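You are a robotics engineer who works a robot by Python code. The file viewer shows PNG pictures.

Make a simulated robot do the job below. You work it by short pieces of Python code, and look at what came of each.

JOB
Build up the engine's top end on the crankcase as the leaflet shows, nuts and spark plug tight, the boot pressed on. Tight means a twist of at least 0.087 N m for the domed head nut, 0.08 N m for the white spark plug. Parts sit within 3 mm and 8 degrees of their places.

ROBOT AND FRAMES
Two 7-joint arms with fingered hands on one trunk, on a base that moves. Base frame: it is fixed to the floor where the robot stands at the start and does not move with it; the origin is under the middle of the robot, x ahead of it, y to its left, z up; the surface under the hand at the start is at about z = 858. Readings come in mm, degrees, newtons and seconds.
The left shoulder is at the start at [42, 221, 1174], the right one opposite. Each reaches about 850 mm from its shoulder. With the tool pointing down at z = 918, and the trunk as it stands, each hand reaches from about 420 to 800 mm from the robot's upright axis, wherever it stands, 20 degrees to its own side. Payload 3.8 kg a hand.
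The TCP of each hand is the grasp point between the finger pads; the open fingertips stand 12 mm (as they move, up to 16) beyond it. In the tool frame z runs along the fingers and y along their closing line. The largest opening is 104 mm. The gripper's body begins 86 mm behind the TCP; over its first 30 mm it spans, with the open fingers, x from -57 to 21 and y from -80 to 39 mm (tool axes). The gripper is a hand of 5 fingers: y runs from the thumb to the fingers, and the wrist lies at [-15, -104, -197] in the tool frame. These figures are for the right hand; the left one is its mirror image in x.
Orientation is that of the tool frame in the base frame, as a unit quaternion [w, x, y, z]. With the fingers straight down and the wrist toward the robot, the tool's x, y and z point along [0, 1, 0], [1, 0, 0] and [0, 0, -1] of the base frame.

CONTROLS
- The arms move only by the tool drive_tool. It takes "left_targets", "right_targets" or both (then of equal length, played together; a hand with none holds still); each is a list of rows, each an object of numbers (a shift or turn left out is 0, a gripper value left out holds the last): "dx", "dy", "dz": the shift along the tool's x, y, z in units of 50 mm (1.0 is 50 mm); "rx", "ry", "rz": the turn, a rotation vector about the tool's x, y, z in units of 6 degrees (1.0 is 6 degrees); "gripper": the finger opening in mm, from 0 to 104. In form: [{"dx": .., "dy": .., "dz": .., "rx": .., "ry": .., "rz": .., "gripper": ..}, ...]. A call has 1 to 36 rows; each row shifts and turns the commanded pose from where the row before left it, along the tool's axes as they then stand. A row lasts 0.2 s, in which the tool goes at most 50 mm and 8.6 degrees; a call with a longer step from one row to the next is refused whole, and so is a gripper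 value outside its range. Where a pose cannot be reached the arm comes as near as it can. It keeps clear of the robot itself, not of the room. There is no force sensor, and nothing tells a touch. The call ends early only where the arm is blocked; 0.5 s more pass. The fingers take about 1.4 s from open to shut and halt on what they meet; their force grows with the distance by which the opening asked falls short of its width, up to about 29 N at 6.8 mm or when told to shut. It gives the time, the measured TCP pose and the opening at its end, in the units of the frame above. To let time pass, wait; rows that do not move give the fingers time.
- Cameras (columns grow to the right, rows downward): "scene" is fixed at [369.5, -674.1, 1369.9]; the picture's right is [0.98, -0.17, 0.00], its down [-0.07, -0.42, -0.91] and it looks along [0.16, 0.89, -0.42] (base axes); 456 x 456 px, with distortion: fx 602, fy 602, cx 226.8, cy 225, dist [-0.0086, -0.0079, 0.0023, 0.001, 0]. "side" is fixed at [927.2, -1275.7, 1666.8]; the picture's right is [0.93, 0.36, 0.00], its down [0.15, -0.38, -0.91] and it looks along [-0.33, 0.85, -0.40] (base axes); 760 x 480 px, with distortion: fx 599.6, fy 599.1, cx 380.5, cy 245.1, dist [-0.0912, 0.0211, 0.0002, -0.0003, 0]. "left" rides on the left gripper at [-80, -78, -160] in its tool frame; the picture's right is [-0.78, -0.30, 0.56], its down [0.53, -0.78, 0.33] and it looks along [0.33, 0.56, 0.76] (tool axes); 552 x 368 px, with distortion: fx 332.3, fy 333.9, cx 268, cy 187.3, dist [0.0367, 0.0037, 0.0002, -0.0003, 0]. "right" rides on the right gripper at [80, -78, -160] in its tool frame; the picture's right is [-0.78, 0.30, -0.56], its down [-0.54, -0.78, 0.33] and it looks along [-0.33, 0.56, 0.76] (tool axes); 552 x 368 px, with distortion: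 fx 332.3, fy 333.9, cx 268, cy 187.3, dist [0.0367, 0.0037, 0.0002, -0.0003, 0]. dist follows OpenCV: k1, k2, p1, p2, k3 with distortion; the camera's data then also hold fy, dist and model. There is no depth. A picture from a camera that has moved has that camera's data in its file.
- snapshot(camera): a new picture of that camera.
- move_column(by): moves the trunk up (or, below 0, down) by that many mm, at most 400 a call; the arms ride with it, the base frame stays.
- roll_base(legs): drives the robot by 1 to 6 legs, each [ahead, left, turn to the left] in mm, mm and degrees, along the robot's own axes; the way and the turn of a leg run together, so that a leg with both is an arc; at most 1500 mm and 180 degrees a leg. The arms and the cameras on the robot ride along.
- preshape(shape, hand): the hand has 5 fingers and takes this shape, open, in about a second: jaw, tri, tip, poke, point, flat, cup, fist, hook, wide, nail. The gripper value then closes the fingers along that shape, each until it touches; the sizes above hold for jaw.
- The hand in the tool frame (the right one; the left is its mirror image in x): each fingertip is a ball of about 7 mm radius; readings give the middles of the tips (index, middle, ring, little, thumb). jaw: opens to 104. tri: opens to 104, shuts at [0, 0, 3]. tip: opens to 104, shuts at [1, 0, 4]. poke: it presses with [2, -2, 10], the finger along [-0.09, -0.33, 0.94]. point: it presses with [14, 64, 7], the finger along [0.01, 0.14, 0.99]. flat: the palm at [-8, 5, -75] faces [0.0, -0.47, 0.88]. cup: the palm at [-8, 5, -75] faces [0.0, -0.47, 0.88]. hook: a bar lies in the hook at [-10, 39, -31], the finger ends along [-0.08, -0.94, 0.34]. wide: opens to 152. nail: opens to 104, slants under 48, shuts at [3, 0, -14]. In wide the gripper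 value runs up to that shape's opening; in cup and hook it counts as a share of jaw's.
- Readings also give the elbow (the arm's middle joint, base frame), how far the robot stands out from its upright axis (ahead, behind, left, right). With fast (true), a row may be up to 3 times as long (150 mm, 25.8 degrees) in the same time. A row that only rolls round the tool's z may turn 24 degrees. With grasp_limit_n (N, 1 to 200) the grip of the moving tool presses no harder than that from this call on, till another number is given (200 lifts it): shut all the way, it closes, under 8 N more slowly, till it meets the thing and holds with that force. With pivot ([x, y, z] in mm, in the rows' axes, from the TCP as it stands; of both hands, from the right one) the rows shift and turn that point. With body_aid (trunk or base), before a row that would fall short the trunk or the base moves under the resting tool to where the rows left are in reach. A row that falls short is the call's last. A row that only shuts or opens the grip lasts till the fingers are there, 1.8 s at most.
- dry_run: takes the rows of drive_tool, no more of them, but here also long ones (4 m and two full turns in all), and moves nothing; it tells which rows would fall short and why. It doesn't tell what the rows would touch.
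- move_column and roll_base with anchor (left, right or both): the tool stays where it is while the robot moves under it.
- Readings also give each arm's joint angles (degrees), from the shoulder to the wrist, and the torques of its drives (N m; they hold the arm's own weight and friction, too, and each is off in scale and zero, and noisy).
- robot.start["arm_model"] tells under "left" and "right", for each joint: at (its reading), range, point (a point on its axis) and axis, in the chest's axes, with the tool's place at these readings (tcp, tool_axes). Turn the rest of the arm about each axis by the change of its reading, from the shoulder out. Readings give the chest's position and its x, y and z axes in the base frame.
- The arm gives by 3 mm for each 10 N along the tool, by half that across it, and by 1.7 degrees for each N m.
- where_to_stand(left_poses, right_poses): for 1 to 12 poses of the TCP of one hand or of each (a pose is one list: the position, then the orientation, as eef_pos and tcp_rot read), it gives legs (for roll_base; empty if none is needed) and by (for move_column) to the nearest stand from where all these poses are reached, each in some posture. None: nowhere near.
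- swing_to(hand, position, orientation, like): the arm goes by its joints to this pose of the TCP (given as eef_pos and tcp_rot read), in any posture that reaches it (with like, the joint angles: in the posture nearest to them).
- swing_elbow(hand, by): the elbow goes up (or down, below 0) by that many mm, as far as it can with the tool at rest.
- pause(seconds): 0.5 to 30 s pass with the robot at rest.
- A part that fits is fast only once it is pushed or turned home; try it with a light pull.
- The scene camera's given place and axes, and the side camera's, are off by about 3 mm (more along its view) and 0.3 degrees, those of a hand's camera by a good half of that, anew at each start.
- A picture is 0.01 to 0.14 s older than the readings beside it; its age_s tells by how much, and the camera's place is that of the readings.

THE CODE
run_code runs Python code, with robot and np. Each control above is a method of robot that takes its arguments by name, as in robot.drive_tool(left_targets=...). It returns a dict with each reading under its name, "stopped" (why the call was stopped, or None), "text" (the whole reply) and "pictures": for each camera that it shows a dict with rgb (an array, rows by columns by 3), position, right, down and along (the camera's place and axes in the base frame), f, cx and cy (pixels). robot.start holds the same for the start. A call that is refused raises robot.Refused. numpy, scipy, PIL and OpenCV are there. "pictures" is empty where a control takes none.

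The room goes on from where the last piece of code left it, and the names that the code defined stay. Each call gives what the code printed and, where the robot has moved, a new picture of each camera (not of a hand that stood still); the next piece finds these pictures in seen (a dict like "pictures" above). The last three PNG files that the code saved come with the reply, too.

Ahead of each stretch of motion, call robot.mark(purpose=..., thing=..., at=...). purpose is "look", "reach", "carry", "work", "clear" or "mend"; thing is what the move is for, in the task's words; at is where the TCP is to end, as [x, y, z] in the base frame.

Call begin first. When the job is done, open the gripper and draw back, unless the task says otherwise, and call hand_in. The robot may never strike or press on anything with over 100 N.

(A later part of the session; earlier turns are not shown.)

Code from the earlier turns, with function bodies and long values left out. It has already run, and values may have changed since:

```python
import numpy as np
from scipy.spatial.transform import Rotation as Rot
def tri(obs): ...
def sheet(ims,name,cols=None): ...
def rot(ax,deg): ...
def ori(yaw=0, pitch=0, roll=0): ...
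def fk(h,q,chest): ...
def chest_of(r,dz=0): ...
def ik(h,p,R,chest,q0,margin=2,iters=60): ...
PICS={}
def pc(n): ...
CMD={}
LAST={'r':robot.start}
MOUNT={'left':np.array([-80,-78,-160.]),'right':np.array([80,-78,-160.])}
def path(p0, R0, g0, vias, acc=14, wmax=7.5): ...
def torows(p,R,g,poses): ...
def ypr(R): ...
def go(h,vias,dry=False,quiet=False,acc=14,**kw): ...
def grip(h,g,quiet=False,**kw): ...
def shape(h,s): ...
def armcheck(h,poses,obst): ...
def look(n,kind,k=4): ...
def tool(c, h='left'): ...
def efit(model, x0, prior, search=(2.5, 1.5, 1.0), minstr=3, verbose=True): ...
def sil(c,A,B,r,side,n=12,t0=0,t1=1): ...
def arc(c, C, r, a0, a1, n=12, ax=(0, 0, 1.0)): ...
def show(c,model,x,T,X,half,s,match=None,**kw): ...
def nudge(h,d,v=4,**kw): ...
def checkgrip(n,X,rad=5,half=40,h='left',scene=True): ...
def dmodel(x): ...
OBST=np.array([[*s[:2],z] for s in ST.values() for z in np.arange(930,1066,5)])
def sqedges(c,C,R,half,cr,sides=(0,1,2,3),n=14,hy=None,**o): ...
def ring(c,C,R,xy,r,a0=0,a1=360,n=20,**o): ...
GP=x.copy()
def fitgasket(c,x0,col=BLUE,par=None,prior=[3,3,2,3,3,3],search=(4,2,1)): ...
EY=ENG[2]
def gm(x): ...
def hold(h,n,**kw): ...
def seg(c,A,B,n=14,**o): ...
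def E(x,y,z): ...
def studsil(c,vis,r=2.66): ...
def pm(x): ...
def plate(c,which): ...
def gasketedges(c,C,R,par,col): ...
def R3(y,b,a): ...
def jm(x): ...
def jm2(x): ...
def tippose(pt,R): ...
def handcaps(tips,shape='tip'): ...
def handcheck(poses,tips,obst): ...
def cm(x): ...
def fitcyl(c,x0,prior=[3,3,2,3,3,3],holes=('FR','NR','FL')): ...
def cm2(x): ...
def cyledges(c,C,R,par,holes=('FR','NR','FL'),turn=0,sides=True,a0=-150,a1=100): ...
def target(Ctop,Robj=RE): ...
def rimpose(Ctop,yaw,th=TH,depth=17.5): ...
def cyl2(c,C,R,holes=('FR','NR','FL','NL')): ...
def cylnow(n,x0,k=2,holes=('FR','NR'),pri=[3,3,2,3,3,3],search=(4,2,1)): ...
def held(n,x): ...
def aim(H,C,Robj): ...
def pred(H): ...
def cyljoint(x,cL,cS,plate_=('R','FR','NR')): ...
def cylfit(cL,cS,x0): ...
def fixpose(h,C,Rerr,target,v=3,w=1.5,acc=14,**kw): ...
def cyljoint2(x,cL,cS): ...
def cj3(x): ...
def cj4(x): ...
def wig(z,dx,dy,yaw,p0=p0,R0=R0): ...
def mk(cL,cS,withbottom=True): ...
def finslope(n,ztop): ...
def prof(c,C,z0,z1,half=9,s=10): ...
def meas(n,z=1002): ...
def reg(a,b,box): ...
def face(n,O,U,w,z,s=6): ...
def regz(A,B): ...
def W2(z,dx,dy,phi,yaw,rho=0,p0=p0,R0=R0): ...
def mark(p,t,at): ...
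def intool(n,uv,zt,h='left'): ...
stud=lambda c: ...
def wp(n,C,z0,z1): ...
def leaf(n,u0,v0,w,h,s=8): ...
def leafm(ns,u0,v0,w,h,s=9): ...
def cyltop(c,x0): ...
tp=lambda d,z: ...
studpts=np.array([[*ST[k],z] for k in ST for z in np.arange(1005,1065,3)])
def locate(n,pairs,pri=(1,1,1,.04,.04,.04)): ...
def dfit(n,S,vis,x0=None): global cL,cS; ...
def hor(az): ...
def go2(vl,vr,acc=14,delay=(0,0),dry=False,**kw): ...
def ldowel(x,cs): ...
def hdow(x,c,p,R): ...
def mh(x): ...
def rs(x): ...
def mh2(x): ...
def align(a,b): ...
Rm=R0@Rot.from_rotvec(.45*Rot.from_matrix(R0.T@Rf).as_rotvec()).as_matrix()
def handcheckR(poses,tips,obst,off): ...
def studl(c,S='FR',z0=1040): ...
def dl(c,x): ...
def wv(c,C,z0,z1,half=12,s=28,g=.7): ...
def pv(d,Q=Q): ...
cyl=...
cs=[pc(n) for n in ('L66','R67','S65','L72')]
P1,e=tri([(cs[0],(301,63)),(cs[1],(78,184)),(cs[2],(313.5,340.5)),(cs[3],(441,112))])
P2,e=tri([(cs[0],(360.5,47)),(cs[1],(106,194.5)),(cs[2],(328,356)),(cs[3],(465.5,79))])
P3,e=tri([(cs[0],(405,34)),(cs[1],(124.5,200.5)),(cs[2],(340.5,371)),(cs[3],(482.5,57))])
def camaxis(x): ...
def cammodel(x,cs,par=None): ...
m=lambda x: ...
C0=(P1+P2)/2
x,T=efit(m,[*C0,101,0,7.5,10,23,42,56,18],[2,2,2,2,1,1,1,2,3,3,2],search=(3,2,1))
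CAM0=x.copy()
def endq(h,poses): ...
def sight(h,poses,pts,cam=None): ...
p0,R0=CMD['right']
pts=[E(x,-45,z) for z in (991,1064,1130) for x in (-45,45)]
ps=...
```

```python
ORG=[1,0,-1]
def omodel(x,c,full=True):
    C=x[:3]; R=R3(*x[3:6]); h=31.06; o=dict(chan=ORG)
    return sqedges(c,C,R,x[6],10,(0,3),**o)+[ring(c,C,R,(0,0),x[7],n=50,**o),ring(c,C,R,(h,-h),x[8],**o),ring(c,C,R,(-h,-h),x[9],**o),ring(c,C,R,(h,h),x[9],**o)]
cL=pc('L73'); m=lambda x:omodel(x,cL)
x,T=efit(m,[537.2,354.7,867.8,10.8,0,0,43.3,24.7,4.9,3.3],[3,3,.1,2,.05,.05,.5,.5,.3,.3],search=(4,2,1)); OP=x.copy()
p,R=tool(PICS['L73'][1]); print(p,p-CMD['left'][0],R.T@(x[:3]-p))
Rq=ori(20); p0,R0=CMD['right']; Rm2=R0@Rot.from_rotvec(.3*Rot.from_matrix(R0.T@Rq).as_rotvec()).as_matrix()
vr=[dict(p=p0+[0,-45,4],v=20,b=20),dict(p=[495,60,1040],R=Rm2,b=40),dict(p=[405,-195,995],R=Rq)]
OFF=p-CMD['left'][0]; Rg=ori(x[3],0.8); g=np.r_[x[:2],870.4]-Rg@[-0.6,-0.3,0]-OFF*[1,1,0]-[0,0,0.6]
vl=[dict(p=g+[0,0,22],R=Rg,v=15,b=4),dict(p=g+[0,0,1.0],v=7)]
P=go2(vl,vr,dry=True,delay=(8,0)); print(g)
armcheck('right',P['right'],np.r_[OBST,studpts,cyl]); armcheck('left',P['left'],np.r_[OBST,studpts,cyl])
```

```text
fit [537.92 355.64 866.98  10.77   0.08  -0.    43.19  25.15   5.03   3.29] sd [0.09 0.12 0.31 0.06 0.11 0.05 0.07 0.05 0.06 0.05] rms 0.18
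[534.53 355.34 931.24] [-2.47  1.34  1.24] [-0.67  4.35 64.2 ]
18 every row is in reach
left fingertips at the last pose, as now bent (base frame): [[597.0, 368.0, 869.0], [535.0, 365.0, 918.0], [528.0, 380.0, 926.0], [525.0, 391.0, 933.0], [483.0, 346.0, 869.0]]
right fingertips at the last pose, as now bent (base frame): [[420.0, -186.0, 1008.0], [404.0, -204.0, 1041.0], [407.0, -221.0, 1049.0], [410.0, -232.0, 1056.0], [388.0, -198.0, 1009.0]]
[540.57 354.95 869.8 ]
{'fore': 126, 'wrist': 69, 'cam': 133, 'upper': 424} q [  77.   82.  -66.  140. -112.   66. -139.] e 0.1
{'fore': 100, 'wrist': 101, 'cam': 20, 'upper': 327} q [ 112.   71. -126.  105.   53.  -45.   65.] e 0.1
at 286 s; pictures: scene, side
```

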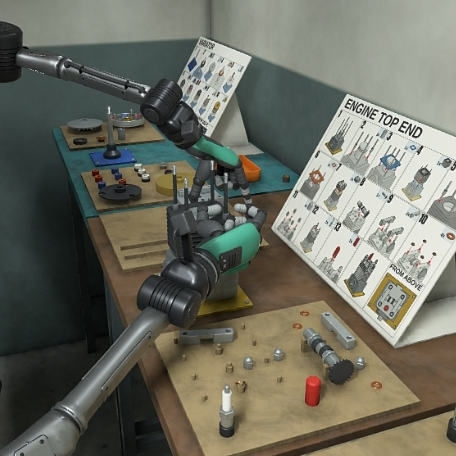

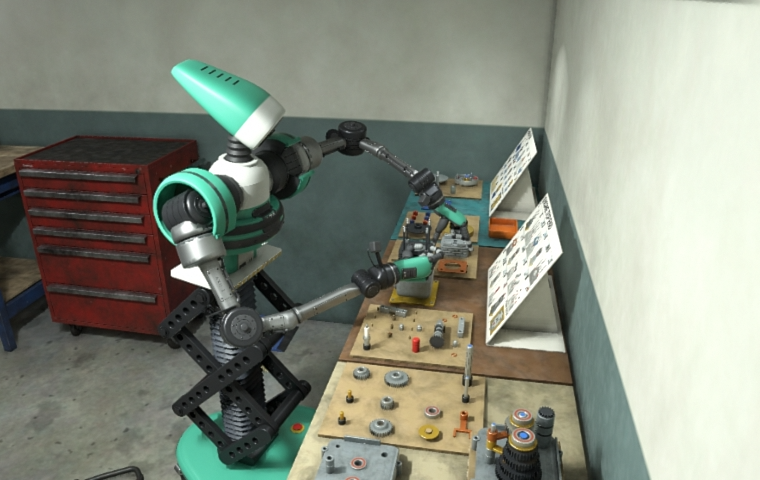

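```python
vl=[dict(p=g+[0,0,22],R=Rg,v=15,b=4),dict(p=g+[0,0,0.3],v=7)]
mark('reach','head gasket',g)
go2(vl,vr,delay=(8,0))
cL=look('L81','left',6); cS=look('S81','scene',6); p,R=tool(PICS['L81'][1]); print(p,p-CMD['left'][0])
def om2(x,c):
    C=x[:3]; R=R3(*x[3:6]); h=31.06; o=dict(chan=ORG)
    return sqedges(c,C,R,OP[6],10,(3,),**o)+[ring(c,C,R,(0,0),OP[7],-200,40,n=50,**o),ring(c,C,R,(h,-h),OP[8],**o),ring(c,C,R,(-h,-h),OP[9],**o)]+[(c,C+np.c_[np.full(8,s*OP[6]),np.linspace(-33,-12,8),np.zeros(8)]@R.T,o) for s in (1,-1)]
m=lambda x:om2(x,cL); x,T=efit(m,OP[:6],[3,3,2,2,.05,.05],search=(4,2,1)); print(R.T@(x[:3]-p))
show(cL,m,x,T,x[:3],130,4,gamma=.8).save('a.png')
```

```text
left t 290.6 cmd [540.57 354.95 870.1 ] read-cmd [0.73 2.45 2.1 ] rot [0.23 0.17 0.1 ] ypr [10.87 -0.68  0.26] w 97.7 stop None
   q [111.1, 71.2, -124.6, 104.9, 53.2, -45.6, 63.6] tq [11.42, -0.78, 6.15, 0.08, -0.41, 0.26, -0.02] chest [3.1, 2.1, 1177.9]
   tips [[-0.6, 57.0, 2.0], [8.8, -4.8, -47.4], [25.0, -6.4, -55.2], [36.1, -7.9, -62.0], [0.3, -58.8, 1.6]]
right t 290.6 cmd [ 405. -195.  995.] read-cmd [-0.5  1.8 -0.8] rot [-0.03  0.16  0.2 ] ypr [20.2   0.16  0.03] w 19.1 stop None
   q [72.7, 80.5, -61.7, 139.7, -112.4, 67.4, -138.3] tq [6.95, 1.19, 5.04, -0.72, -0.44, -0.49, -0.08] chest [3.1, 2.1, 1177.9]
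   tips [[3.2, 15.7, -13.7], [-7.8, -4.4, -47.1], [-25.0, -6.9, -55.1], [-36.4, -7.3, -61.7], [3.4, -17.2, -14.6]]
[542.31 355.94 871.32] [1.74 0.99 1.22]
fit [538.75 354.86 866.37  10.69   0.06  -0.02] sd [0.06 0.06 0.14 0.06 0.05 0.05] rms 0.27
[-0.4  -3.76  4.91]
at 292 s; pictures: scene, right, left, side, a.png
```

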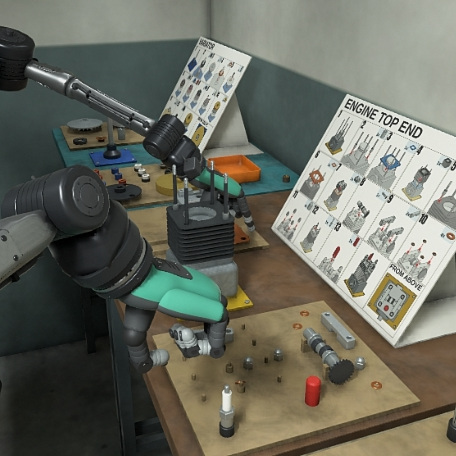

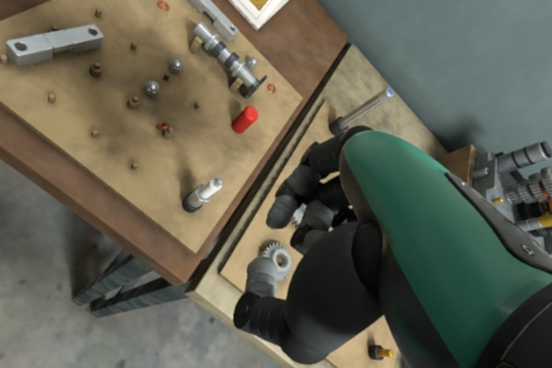

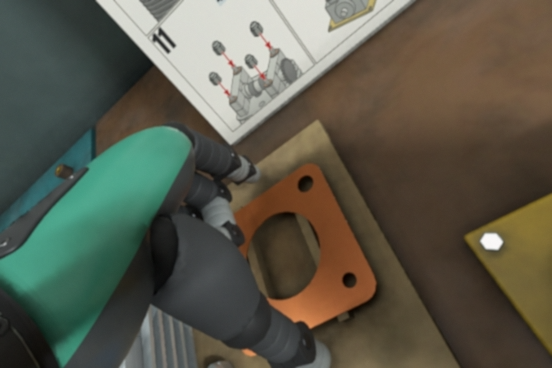

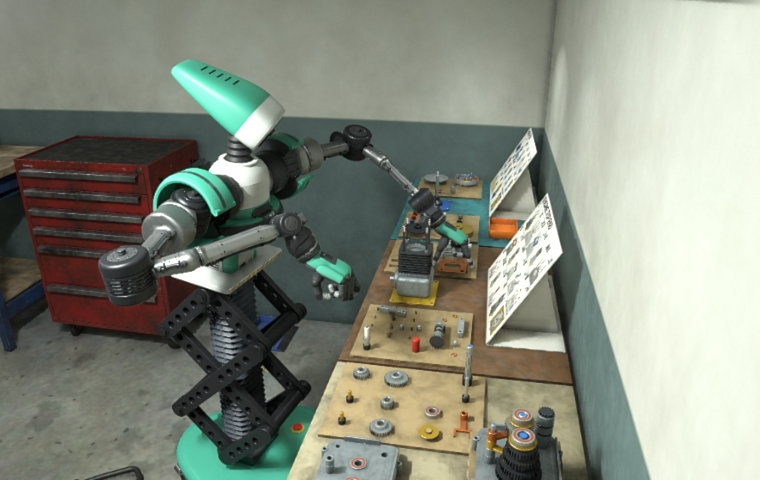

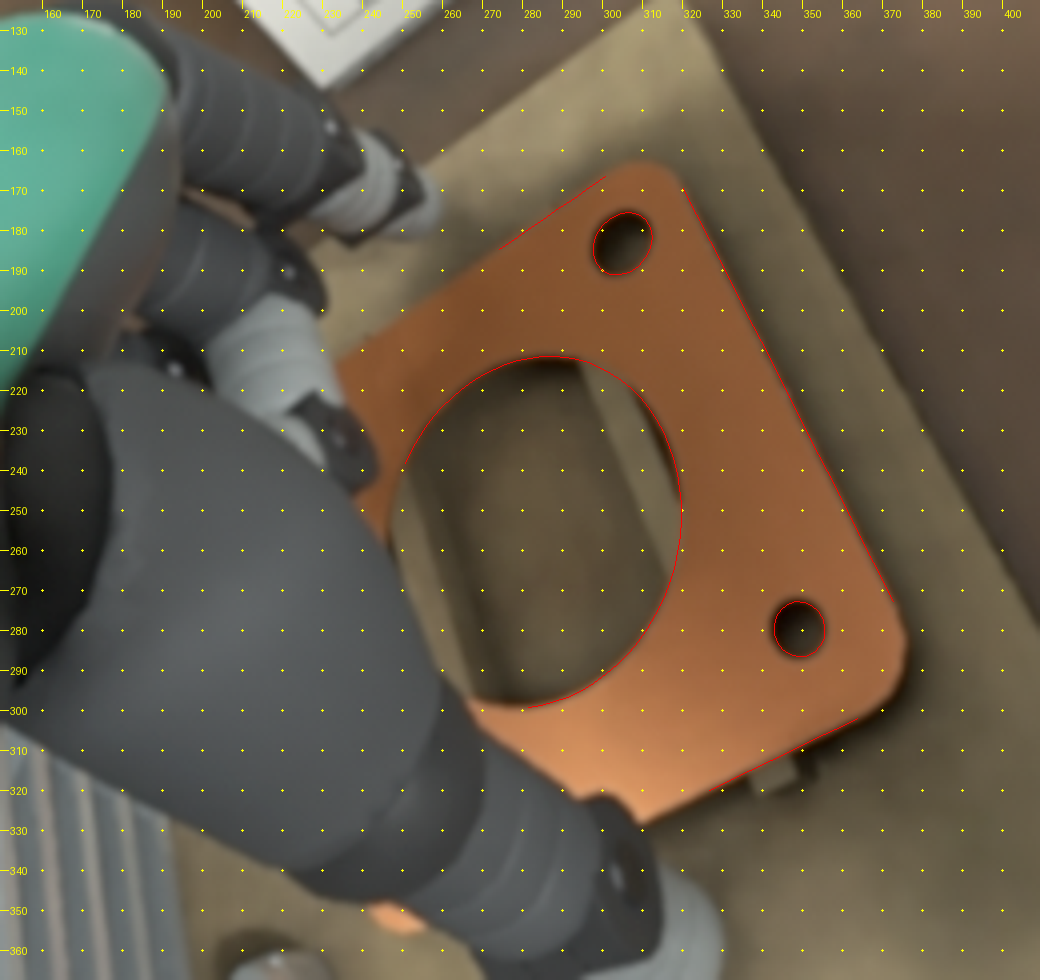

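```python
for n in ('L19','L20','L21'):
    c=pc(n); p_,R_=tool(PICS[n][1]); print(n,p_,ypr(R_))
    if abs(p_[2]-870)<15:
        xx,_,_=fitgasket(c,[*(p_+[0,0,-3]),28,0,0]); print(R_.T@(xx[:3]-p_))
for sc in (GP[4]/OP[6],):
    OPs=OP.copy(); OP[6:]*=sc; xx,T=efit(m,x,[3,3,2,2,.05,.05],search=(2,1)); print(R.T@(xx[:3]-p)); OP=OPs
```

```text
L19 [380.48 311.58 867.98] [27.81 -0.8   0.13]
fit [383.02 311.76 865.9   28.37  -0.12  -0.49] sd [0.09 0.15 0.28 0.08 0.21 0.17] rms 0.21
[-1.03  2.3   2.11]
L20 [380.43 311.45 868.46] [27.81 -0.86  0.12]
fit [381.79 310.98 866.08  28.11   0.15  -0.39] sd [0.09 0.15 0.27 0.08 0.2  0.14] rms 0.18
[-1.05  0.94  2.39]
L21 [381.6  310.94 880.98] [27.91 -0.8   0.13]
fit [382.83 310.47 878.56  28.22   1.21  -0.23] sd [0.09 0.15 0.28 0.09 0.2  0.15] rms 0.23
[-1.    0.84  2.43]
fit [538.97 355.14 865.84  10.65   0.03  -0.03] sd [0.06 0.06 0.14 0.06 0.06 0.05] rms 0.28
[-0.16 -3.5   5.44]
at 292 s; pictures: none, as the robot has not moved
```

```python
nudge('left',Rg@[0.3,-4.0,0]+[0,0,-2.5],v=2.5,quiet=True)
grip('left',82,grasp_limit_n=4)
hold('left',8)
mark('carry','head gasket',[473.2,180.1,1047])
go('left',[dict(p=CMD['left'][0]+[0,0,13],v=3)],acc=3)
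cL=look('L82','left',6); p,R=tool(PICS['L82'][1]); print(p,p-CMD['left'][0])
m=lambda x:om2(x,cL); x,T=efit(m,[*(p+R@[-.5,.5,2.6]),10.7,0,0],[3,3,2,2,3,3],search=(4,2,1)); print(R.T@(x[:3]-p))
show(cL,m,x,T,x[:3],130,4,gamma=.8).save('a.png')
```

```text
left t 296.3 cmd [536.58 354.49 867.55] read-cmd [0.52 1.01 1.95] rot [0.32 0.1  0.1 ] ypr [10.87 -0.76  0.33] w 88.7 stop None
   q [110.8, 71.9, -124.7, 105.8, 52.2, -45.7, 64.3] tq [10.59, -0.53, 5.78, 0.18, -0.24, 0.11, -0.06] chest [2.8, 2.0, 1177.9]
   tips [[0.0, 47.8, 5.1], [8.8, -4.4, -51.0], [25.0, -6.6, -58.9], [36.2, -7.1, -63.9], [0.0, -50.6, 2.9]]
left t 298.1 cmd [536.58 354.49 867.55] read-cmd [0.52 1.01 1.95] rot [0.32 0.1  0.1 ] ypr [10.87 -0.76  0.33] w 88.7 stop None
   q [110.8, 71.9, -124.7, 105.8, 52.2, -45.7, 64.3] tq [10.32, -1.03, 5.7, 0.05, -0.33, 0.2, -0.04] chest [2.8, 2.0, 1177.9]
   tips [[0.0, 47.8, 5.1], [9.1, -3.8, -54.8], [25.0, -5.5, -61.8], [36.7, -6.2, -66.5], [0.0, -50.6, 2.9]]
left t 299.5 cmd [536.58 354.49 880.55] read-cmd [-0.28  0.91  1.95] rot [0.23 0.17 0.1 ] ypr [10.87 -0.68  0.26] w 87.4 stop None
   q [112.1, 72.8, -123.8, 106.9, 53.8, -47.4, 62.6] tq [10.95, -1.24, 6.28, -0.11, -0.36, 0.3, -0.02] chest [3.0, 2.1, 1177.9]
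   tips [[0.4, 42.7, 6.5], [9.3, -4.5, -54.1], [24.8, -6.9, -61.0], [36.7, -6.2, -66.5], [0.7, -43.4, 3.9]]
[535.73 356.38 882.17] [-0.85  1.88  1.63]
fit [541.67 356.7  866.6   10.9    0.14  -0.02] sd [0.14 0.13 0.33 0.09 0.23 0.18] rms 0.22
[-0.87  5.72 15.64]
at 300 s; pictures: scene, left, side, a.png
```

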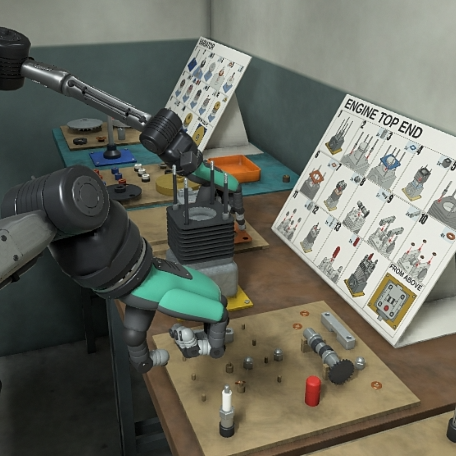

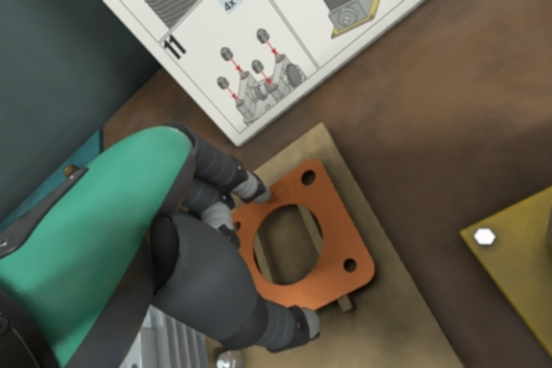

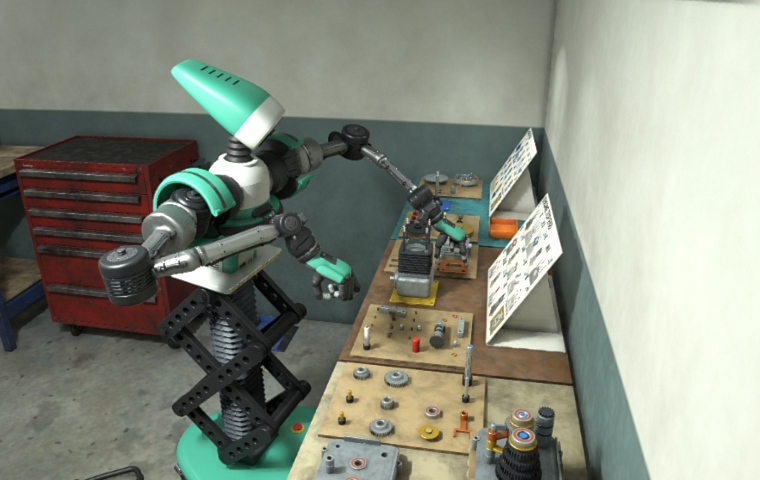

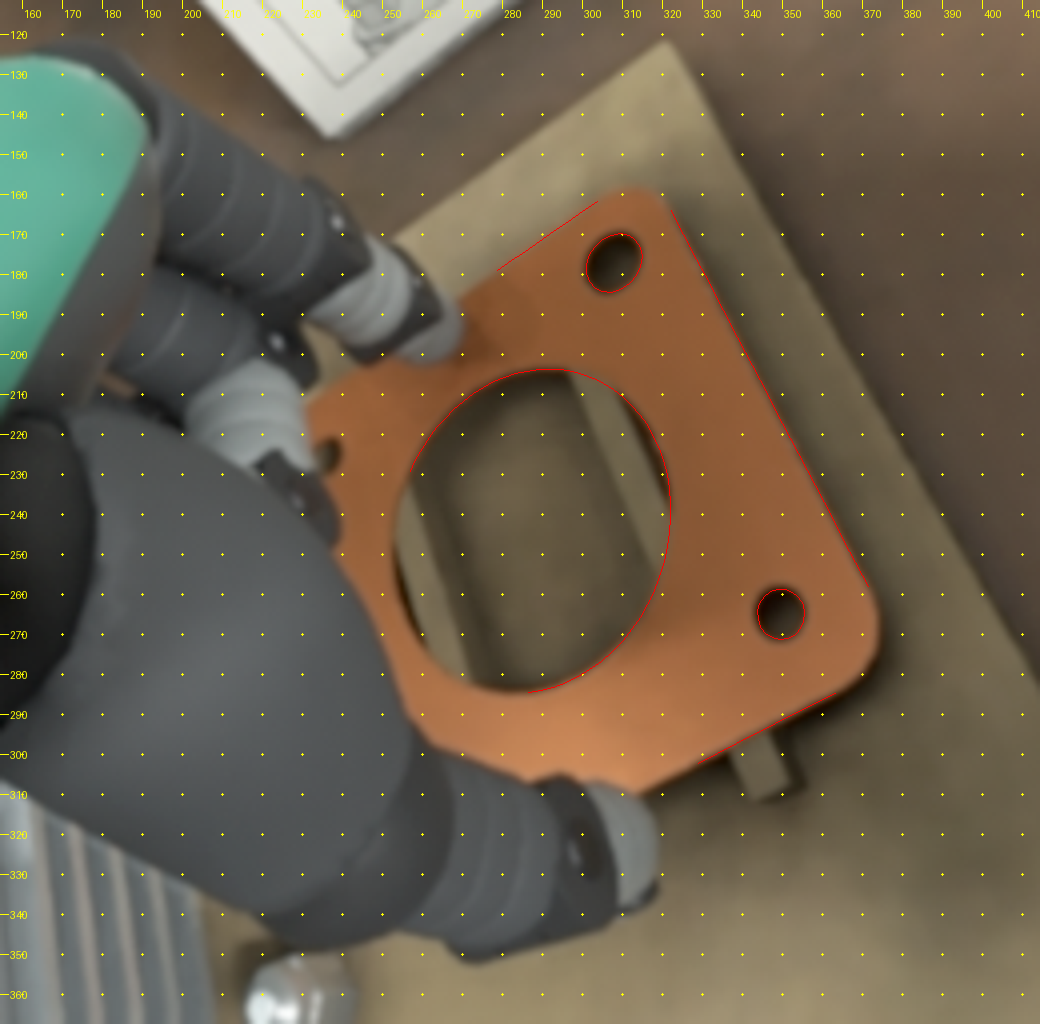

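```python
GO=x[:3].copy(); GY=x[3]; print(GO,GY)
OFF=np.array([-0.4,1.5,1.7]); Rg=ori(GY); NML=np.array([-2.5,-0.3,0])
band=GO+rot('z',GY)@[34.2,0,0]
g=np.r_[band[:2],872]-Rg@NML-OFF
mark('mend','head gasket',g-[0,0,15])
go('left',[dict(p=CMD['left'][0]+[0,0,8],v=10,b=4),dict(p=g+[0,0,20],R=Rg,v=15)],quiet=True)
shape('left','nail')
grip('left',28)
cL=look('L83','left',6); cS=look('S83','scene',6); p,R=tool(PICS['L83'][1]); print(p,p-CMD['left'][0])
def om3(x,c):
    C=x[:3]; R=R3(*x[3:6]); h=31.06; o=dict(chan=ORG)
    return sqedges(c,C,R,OP[6],10,(3,),**o)+[ring(c,C,R,(0,0),OP[7],-170,-30,n=40,**o),ring(c,C,R,(h,-h),OP[8],**o),ring(c,C,R,(-h,-h),OP[9],**o)]+[(c,C+np.c_[np.full(8,s*OP[6]),np.linspace(-33,-14,8),np.zeros(8)]@R.T,o) for s in (1,-1)]
m=lambda x:om3(x,cL); x,T=efit(m,[*GO,GY,0,0],[3,3,2,2,.05,.05],search=(4,2,1)); print(R.T@(x[:3]+R3(*x[3:6])@[34.2,0,0]-p))
show(cL,m,x,T,x[:3]+[20,0,0],130,4,gamma=.8).save('a.png')
```

```text
[541.67 356.7  866.6 ] 10.902982212631203
left t 301.8 cmd [575.48 364.18 890.3 ] read-cmd [-1.08  2.22  1.2 ] rot [ 0.41 -0.04 -0.03] ypr [10.87 -0.12  0.4 ] w 103.4 stop None
   q [110.7, 66.8, -121.5, 96.8, 61.4, -45.5, 56.2] tq [12.39, -0.66, 6.27, -0.22, -0.35, 0.37, -0.03] chest [3.0, 2.1, 1177.9]
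   tips [[-0.2, 58.0, 3.1], [9.4, -3.2, -47.0], [25.2, -6.6, -56.0], [35.7, -7.9, -62.9], [0.0, -59.2, 2.8]]
left t 303.7 cmd [575.48 364.18 890.3 ] read-cmd [-1.08  2.22  1.2 ] rot [ 0.41 -0.04 -0.03] ypr [10.87 -0.12  0.4 ] w 29.6 stop None
   q [110.7, 66.8, -121.5, 96.8, 61.4, -45.5, 56.2] tq [12.31, -1.0, 6.24, -0.25, -0.36, 0.35, -0.02] chest [3.0, 2.1, 1177.9]
   tips [[-1.4, 20.8, -13.7], [8.5, -4.4, -48.5], [25.1, -6.5, -55.6], [37.3, -7.8, -61.8], [-2.7, -23.2, -15.3]]
[575.02 365.98 892.56] [-0.46  1.8   2.26]
fit [542.38 355.15 867.99  10.81  -0.01  -0.01] sd [0.06 0.07 0.24 0.07 0.05 0.05] rms 0.34
[-4.68  0.04 24.54]
at 304 s; pictures: scene, left, side, a.png
```

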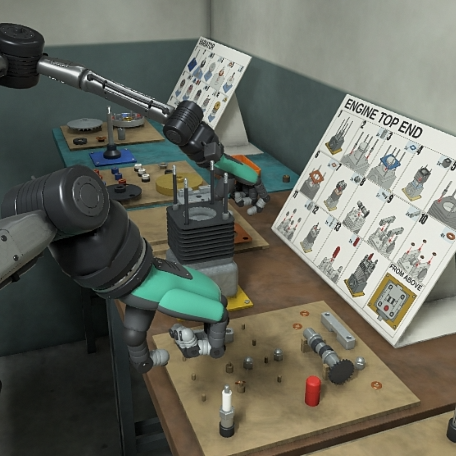

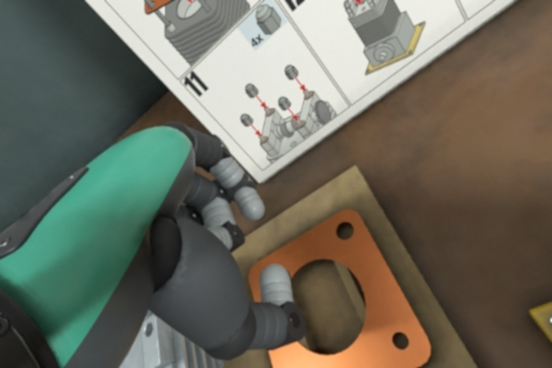

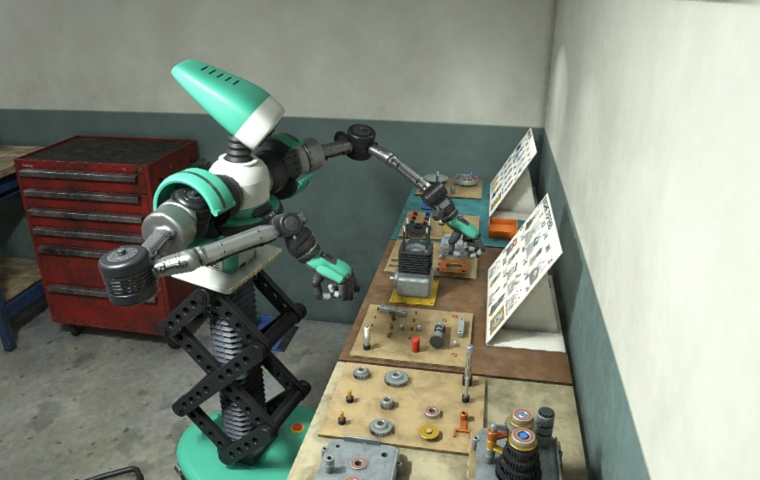

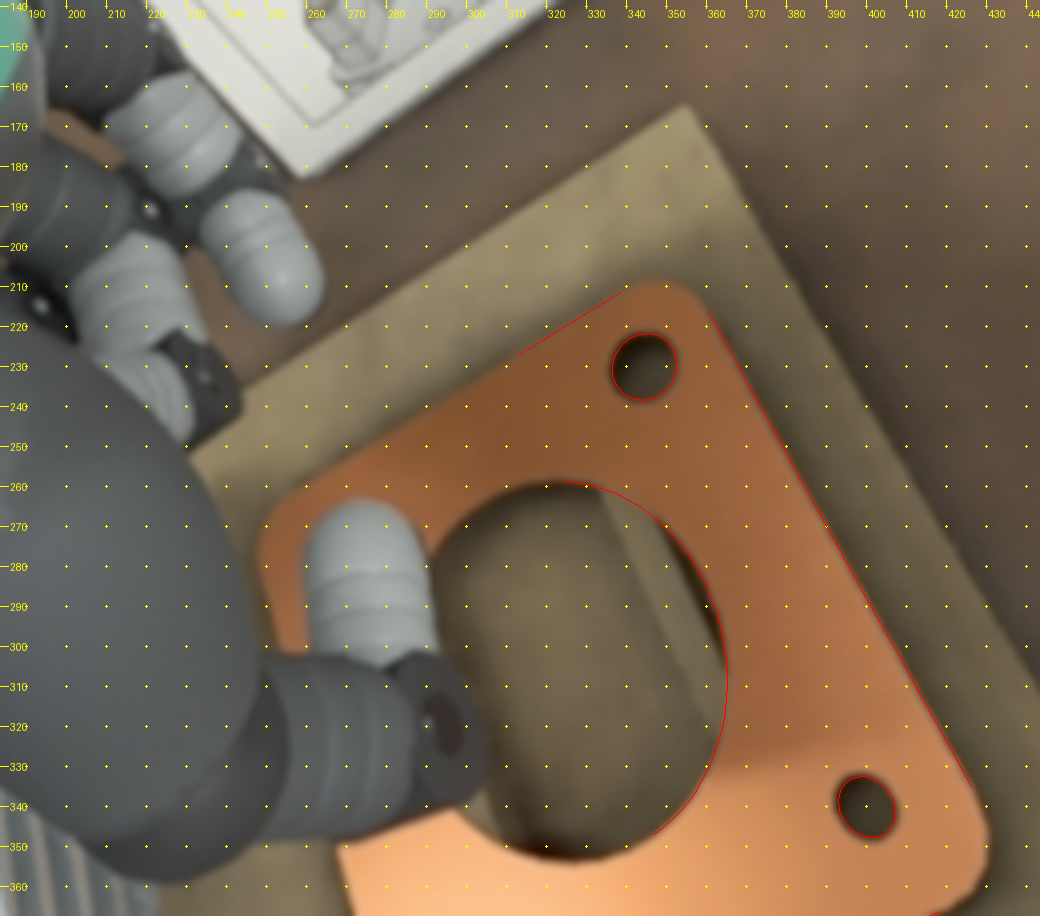

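```python
p0,R0=CMD['left']; Rg=ori(GY,2)
bw=p0+R0@np.array([-4.7,0.05,24.6]); g=bw-Rg@[-2.2,-1.0,-10]
go('left',[dict(p=g+[0,0,14],R=Rg,v=10,b=3),dict(p=g,v=5)])
cL=look('L84','left',6); p,R=tool(PICS['L84'][1]); print(p,p-CMD['left'][0])
m=lambda x:om3(x,cL); x,T=efit(m,x,[3,3,2,2,.05,.05],search=(4,2,1)); print(R.T@(x[:3]+R3(*x[3:6])@[34.2,0,0]-p))
show(cL,m,x,T,x[:3]+[20,0,0],130,4,gamma=.8).save('a.png')
```

```text
left t 305.3 cmd [577.32 361.99 855.74] read-cmd [-0.32  1.11 -0.04] rot [ 0.13  0.06 -0.03] ypr [10.87 -1.97  0.14] w 29.5 stop None
   q [105.4, 65.4, -121.6, 95.6, 53.7, -41.0, 63.3] tq [12.3, -0.6, 6.14, -0.37, -0.43, 0.37, 0.01] chest [3.1, 2.1, 1177.9]
   tips [[-2.0, 21.3, -14.1], [8.8, -4.1, -48.1], [25.7, -8.1, -54.1], [35.7, -8.4, -61.8], [-2.4, -22.1, -15.1]]
[577.29 362.62 856.2 ] [-0.04  0.63  0.46]
fit [541.93 355.21 867.12  10.74  -0.02  -0.01] sd [0.06 0.07 0.17 0.07 0.05 0.05] rms 0.36
[ -0.66  -1.56 -10.99]
at 305 s; pictures: scene, left, side, a.png
```

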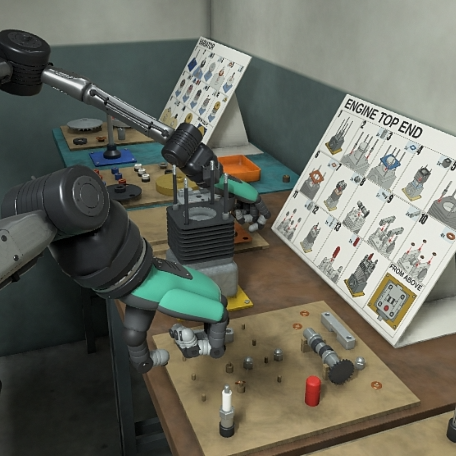

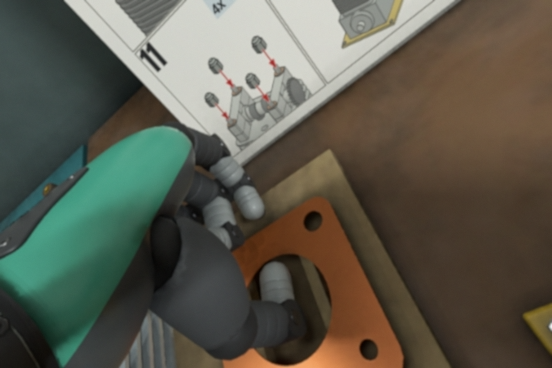

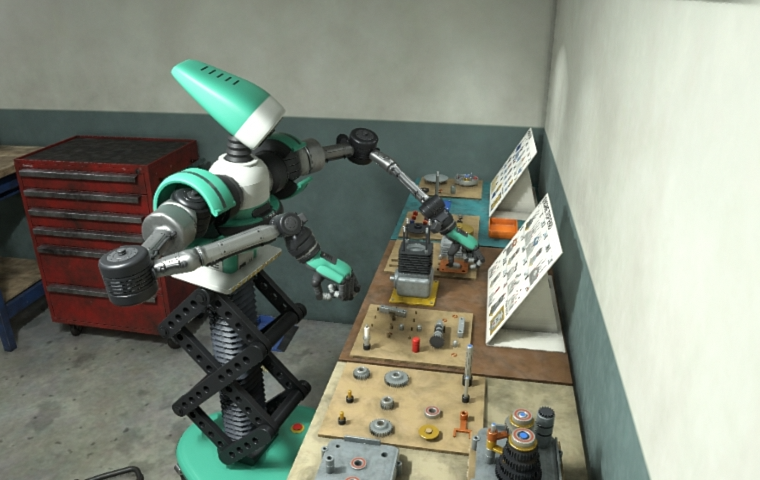

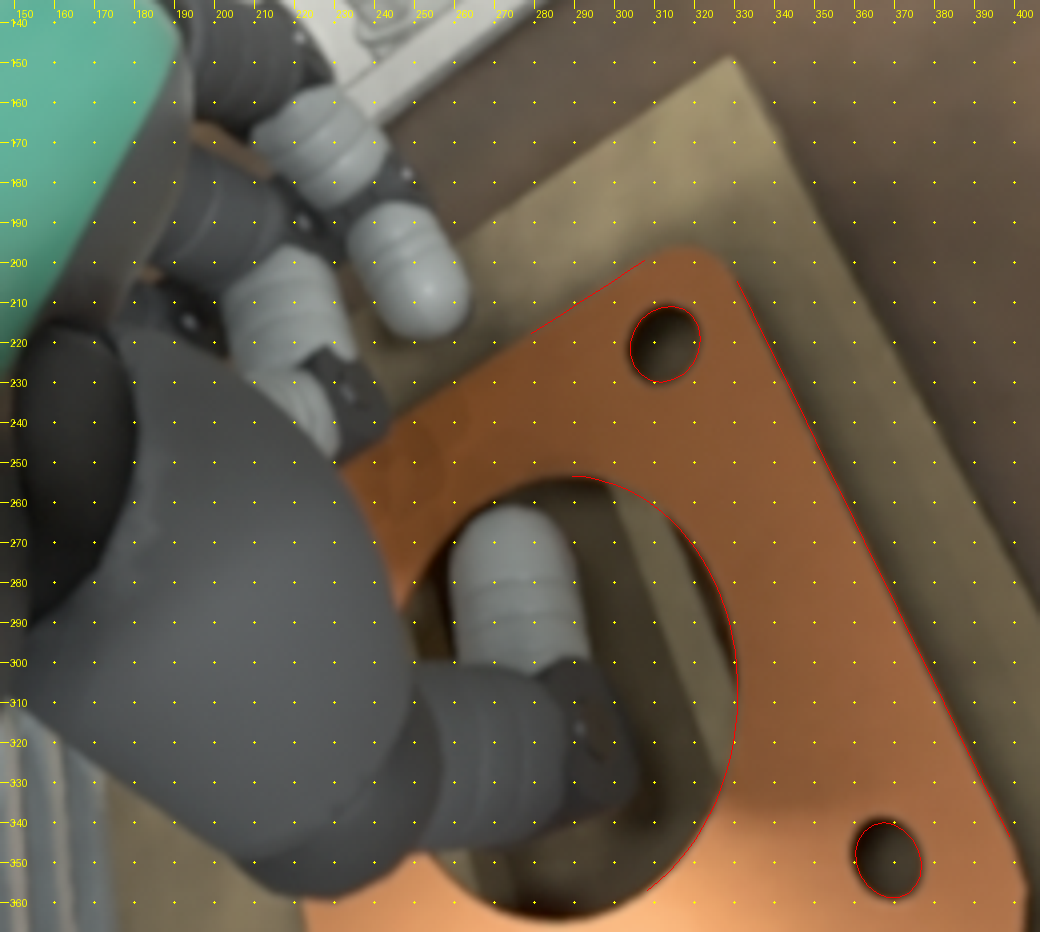

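```python
nudge('left',Rg@[1.6,-0.3,0]+[0,0,1.2],v=2.5,quiet=True)
grip('left',0,grasp_limit_n=5)
def gnow(n,x0,pri=[3,3,2,2,3,3],se=(4,2,1)):
    global cL,p,R
    cL=look('L'+n,'left',6); p,R=tool(PICS['L'+n][1]); print(p,p-CMD['left'][0])
    m=lambda x:om3(x,cL); x,T=efit(m,x0,pri,search=se); print('band in tool',R.T@(x[:3]+R3(*x[3:6])@[34.2,0,0]-p))
    show(cL,m,x,T,x[:3]+[20,0,0],130,4,gamma=.8).save('a.png'); return x
x=gnow('85',x)
```

```text
left t 307.6 cmd [576.73 363.5  856.93] read-cmd [-0.73  2.2   1.17] rot [ 0.2   0.15 -0.03] ypr [10.87 -1.89  0.23] w 11.8 stop None
   q [105.6, 65.7, -121.6, 95.7, 54.1, -41.1, 62.6] tq [12.4, -0.21, 5.95, -0.03, -0.32, 0.32, -0.02] chest [2.8, 2.1, 1177.9]
   tips [[-4.3, 13.5, -13.6], [9.5, -3.8, -52.8], [23.5, -7.2, -60.1], [36.2, -7.7, -65.9], [-3.1, -14.2, -15.5]]
[576.58 366.21 857.36] [-0.15  2.7   0.43]
fit [542.27 356.54 865.31  11.21  -0.38   0.  ] sd [0.1  0.13 0.32 0.1  0.3  0.41] rms 0.34
band in tool [-2.79 -1.03 -8.23]
at 308 s; pictures: scene, left, side, a.png
```

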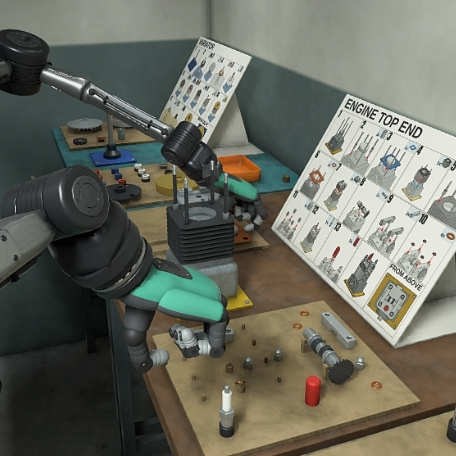

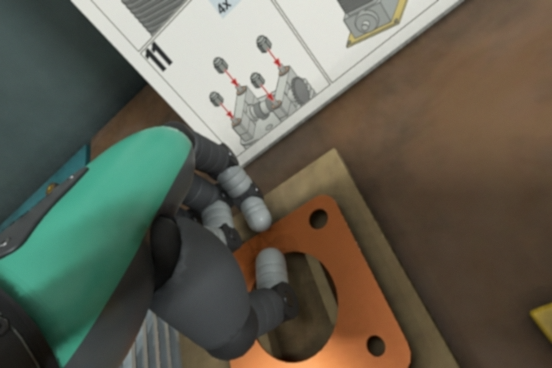

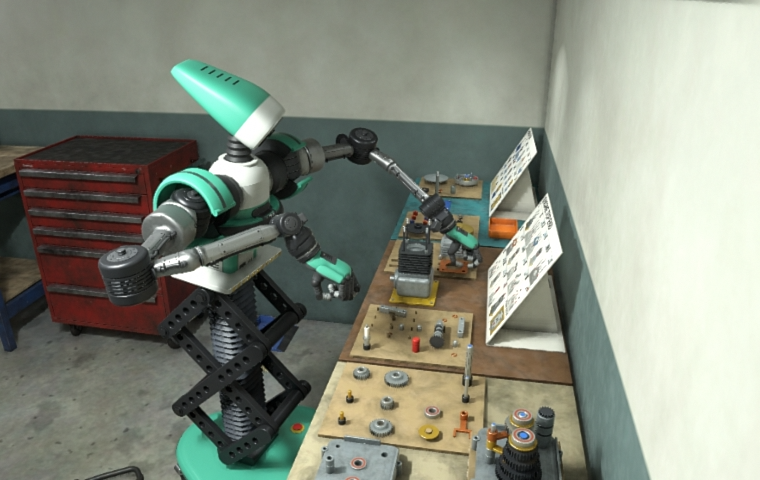

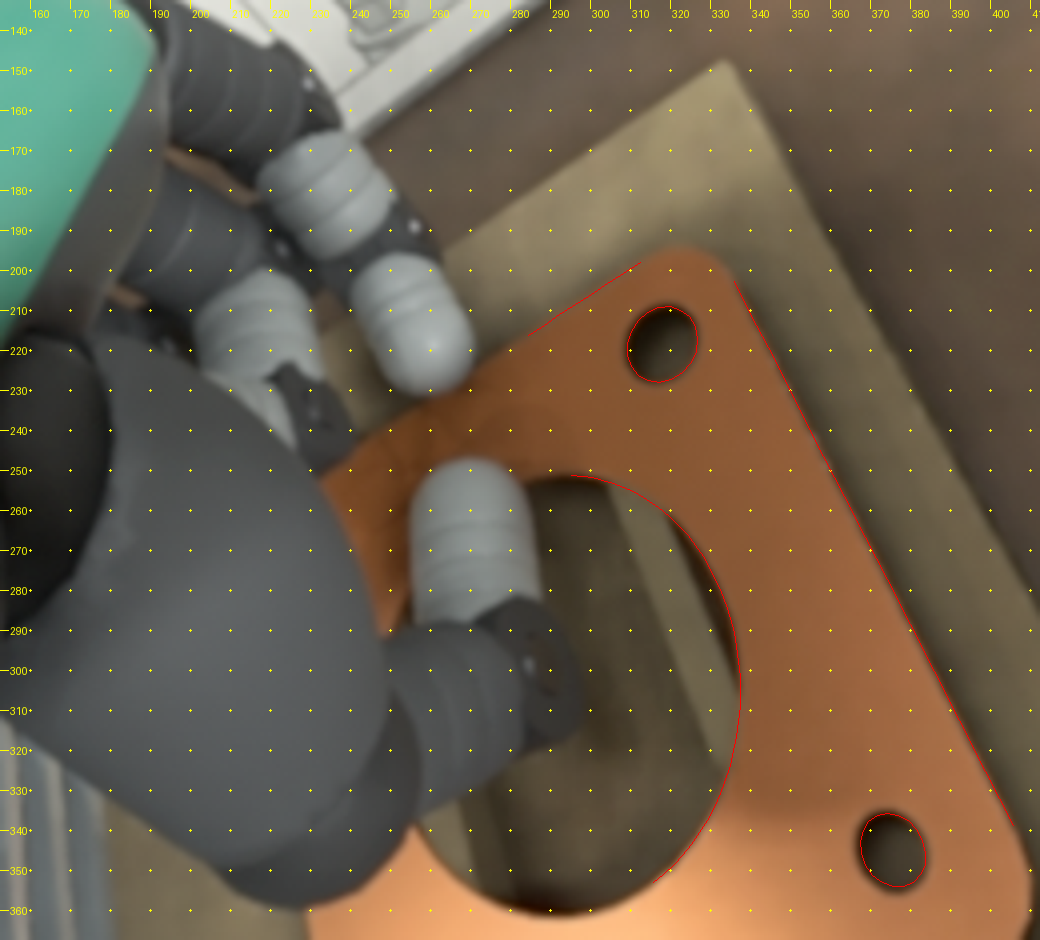

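```python
mark('carry','head gasket',[507,187,1040])
go('left',[dict(p=CMD['left'][0]+[0,0,14],v=4)],acc=3)
x=gnow('86',x+[0,0,12,0,0,0],[3,3,4,2,6,6],(6,3,2,1))
```

```text
left t 308.9 cmd [576.73 363.5  870.93] read-cmd [0.27 4.   1.07] rot [ 0.14 -0.1   0.06] ypr [10.96 -2.13  0.12] w 11.4 stop None
   q [109.9, 66.1, -124.1, 96.8, 56.3, -41.9, 61.5] tq [12.81, -0.63, 6.31, -0.19, -0.3, 0.28, -0.04] chest [3.0, 0.3, 1176.5]
   tips [[-3.6, 11.9, -14.0], [8.4, -3.4, -57.6], [24.3, -4.3, -64.8], [37.2, -6.6, -68.6], [-3.1, -15.2, -14.9]]
[577.11 364.94 871.6 ] [0.38 1.44 0.67]
fit [542.11 355.25 876.55  10.73  -5.34  -1.65] sd [0.09 0.12 0.3  0.11 0.35 0.43] rms 0.33
band in tool [-2.98 -1.86 -8.22]
at 309 s; pictures: scene, left, side, a.png
```

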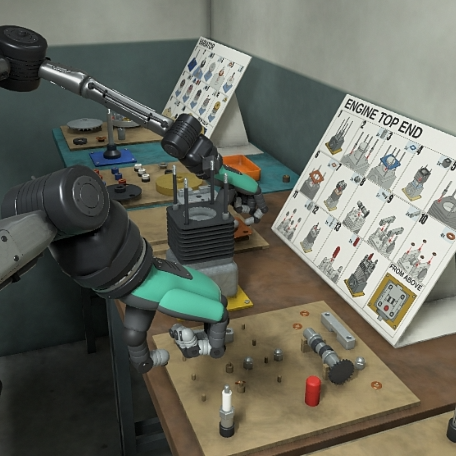

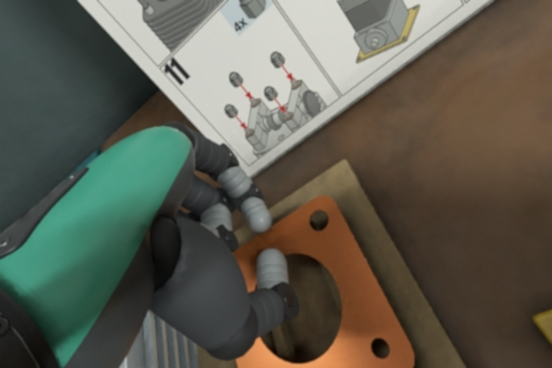

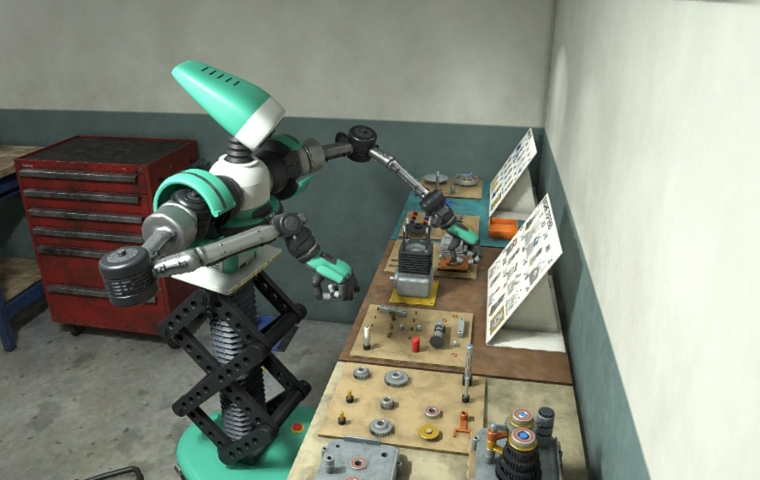

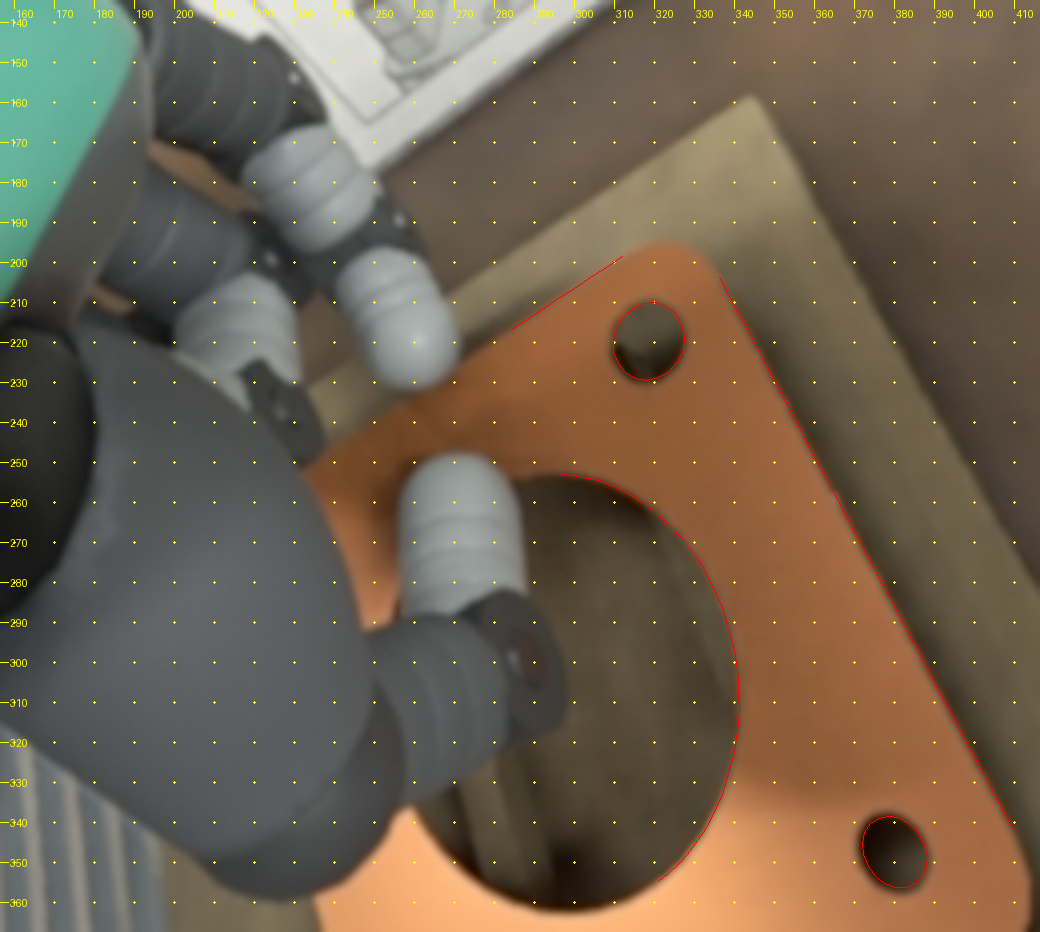

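```python
H=held('L86',x); H['off']=np.array([0.3,1.8,0.9])
Rt=R3(EY,0,0); pt,Rq=aim(H,[528,335,1088],Rt); print(pt,ypr(Rq))
p0,R0=CMD['left']
go('left',[dict(p=p0+[0,0,50],R=Rq,v=20,b=30),dict(p=pt,v=30)],acc=6)
x=gnow('87',pred(H),[3,3,4,2,6,6],(6,3,2,1)); H2=held('L87',x); print(H['inh'],H2['inh'],np.degrees(Rot.from_matrix(H['Rin'].T@H2['Rin']).as_rotvec()))
```

```text
[ 562.04  343.03 1078.89] [11.03  3.34  1.67]
left t 311.8 cmd [ 562.04  343.03 1078.89] read-cmd [-0.04  1.57  1.71] rot [-0.04 -0.09 -0.11] ypr [10.92  3.26  1.61] w 0.2 stop None
   q [131.3, 64.9, -114.9, 97.5, 80.9, -70.9, 43.4] tq [12.3, -2.58, 6.38, -0.72, -0.33, 0.35, -0.05] chest [3.0, 1.3, 1177.5]
   tips [[-4.5, 2.5, -14.1], [8.4, -3.9, -52.8], [25.3, -7.2, -61.2], [36.4, -7.6, -66.3], [-1.4, -7.4, -16.7]]
[ 562.74  344.68 1081.79] [0.69 1.65 2.9 ]
fit [ 525.85  331.18 1105.17   12.81   -8.04   -0.74] sd [0.54 0.78 1.2  1.83 6.47 3.87] rms 0.13
band in tool [ -4.3   -6.46 -28.  ]
[ -2.92 -36.    -6.25] [ -5.6  -39.99 -21.41] [-0.53 -7.88  2.01]
at 312 s; pictures: scene, left, side, a.png
```

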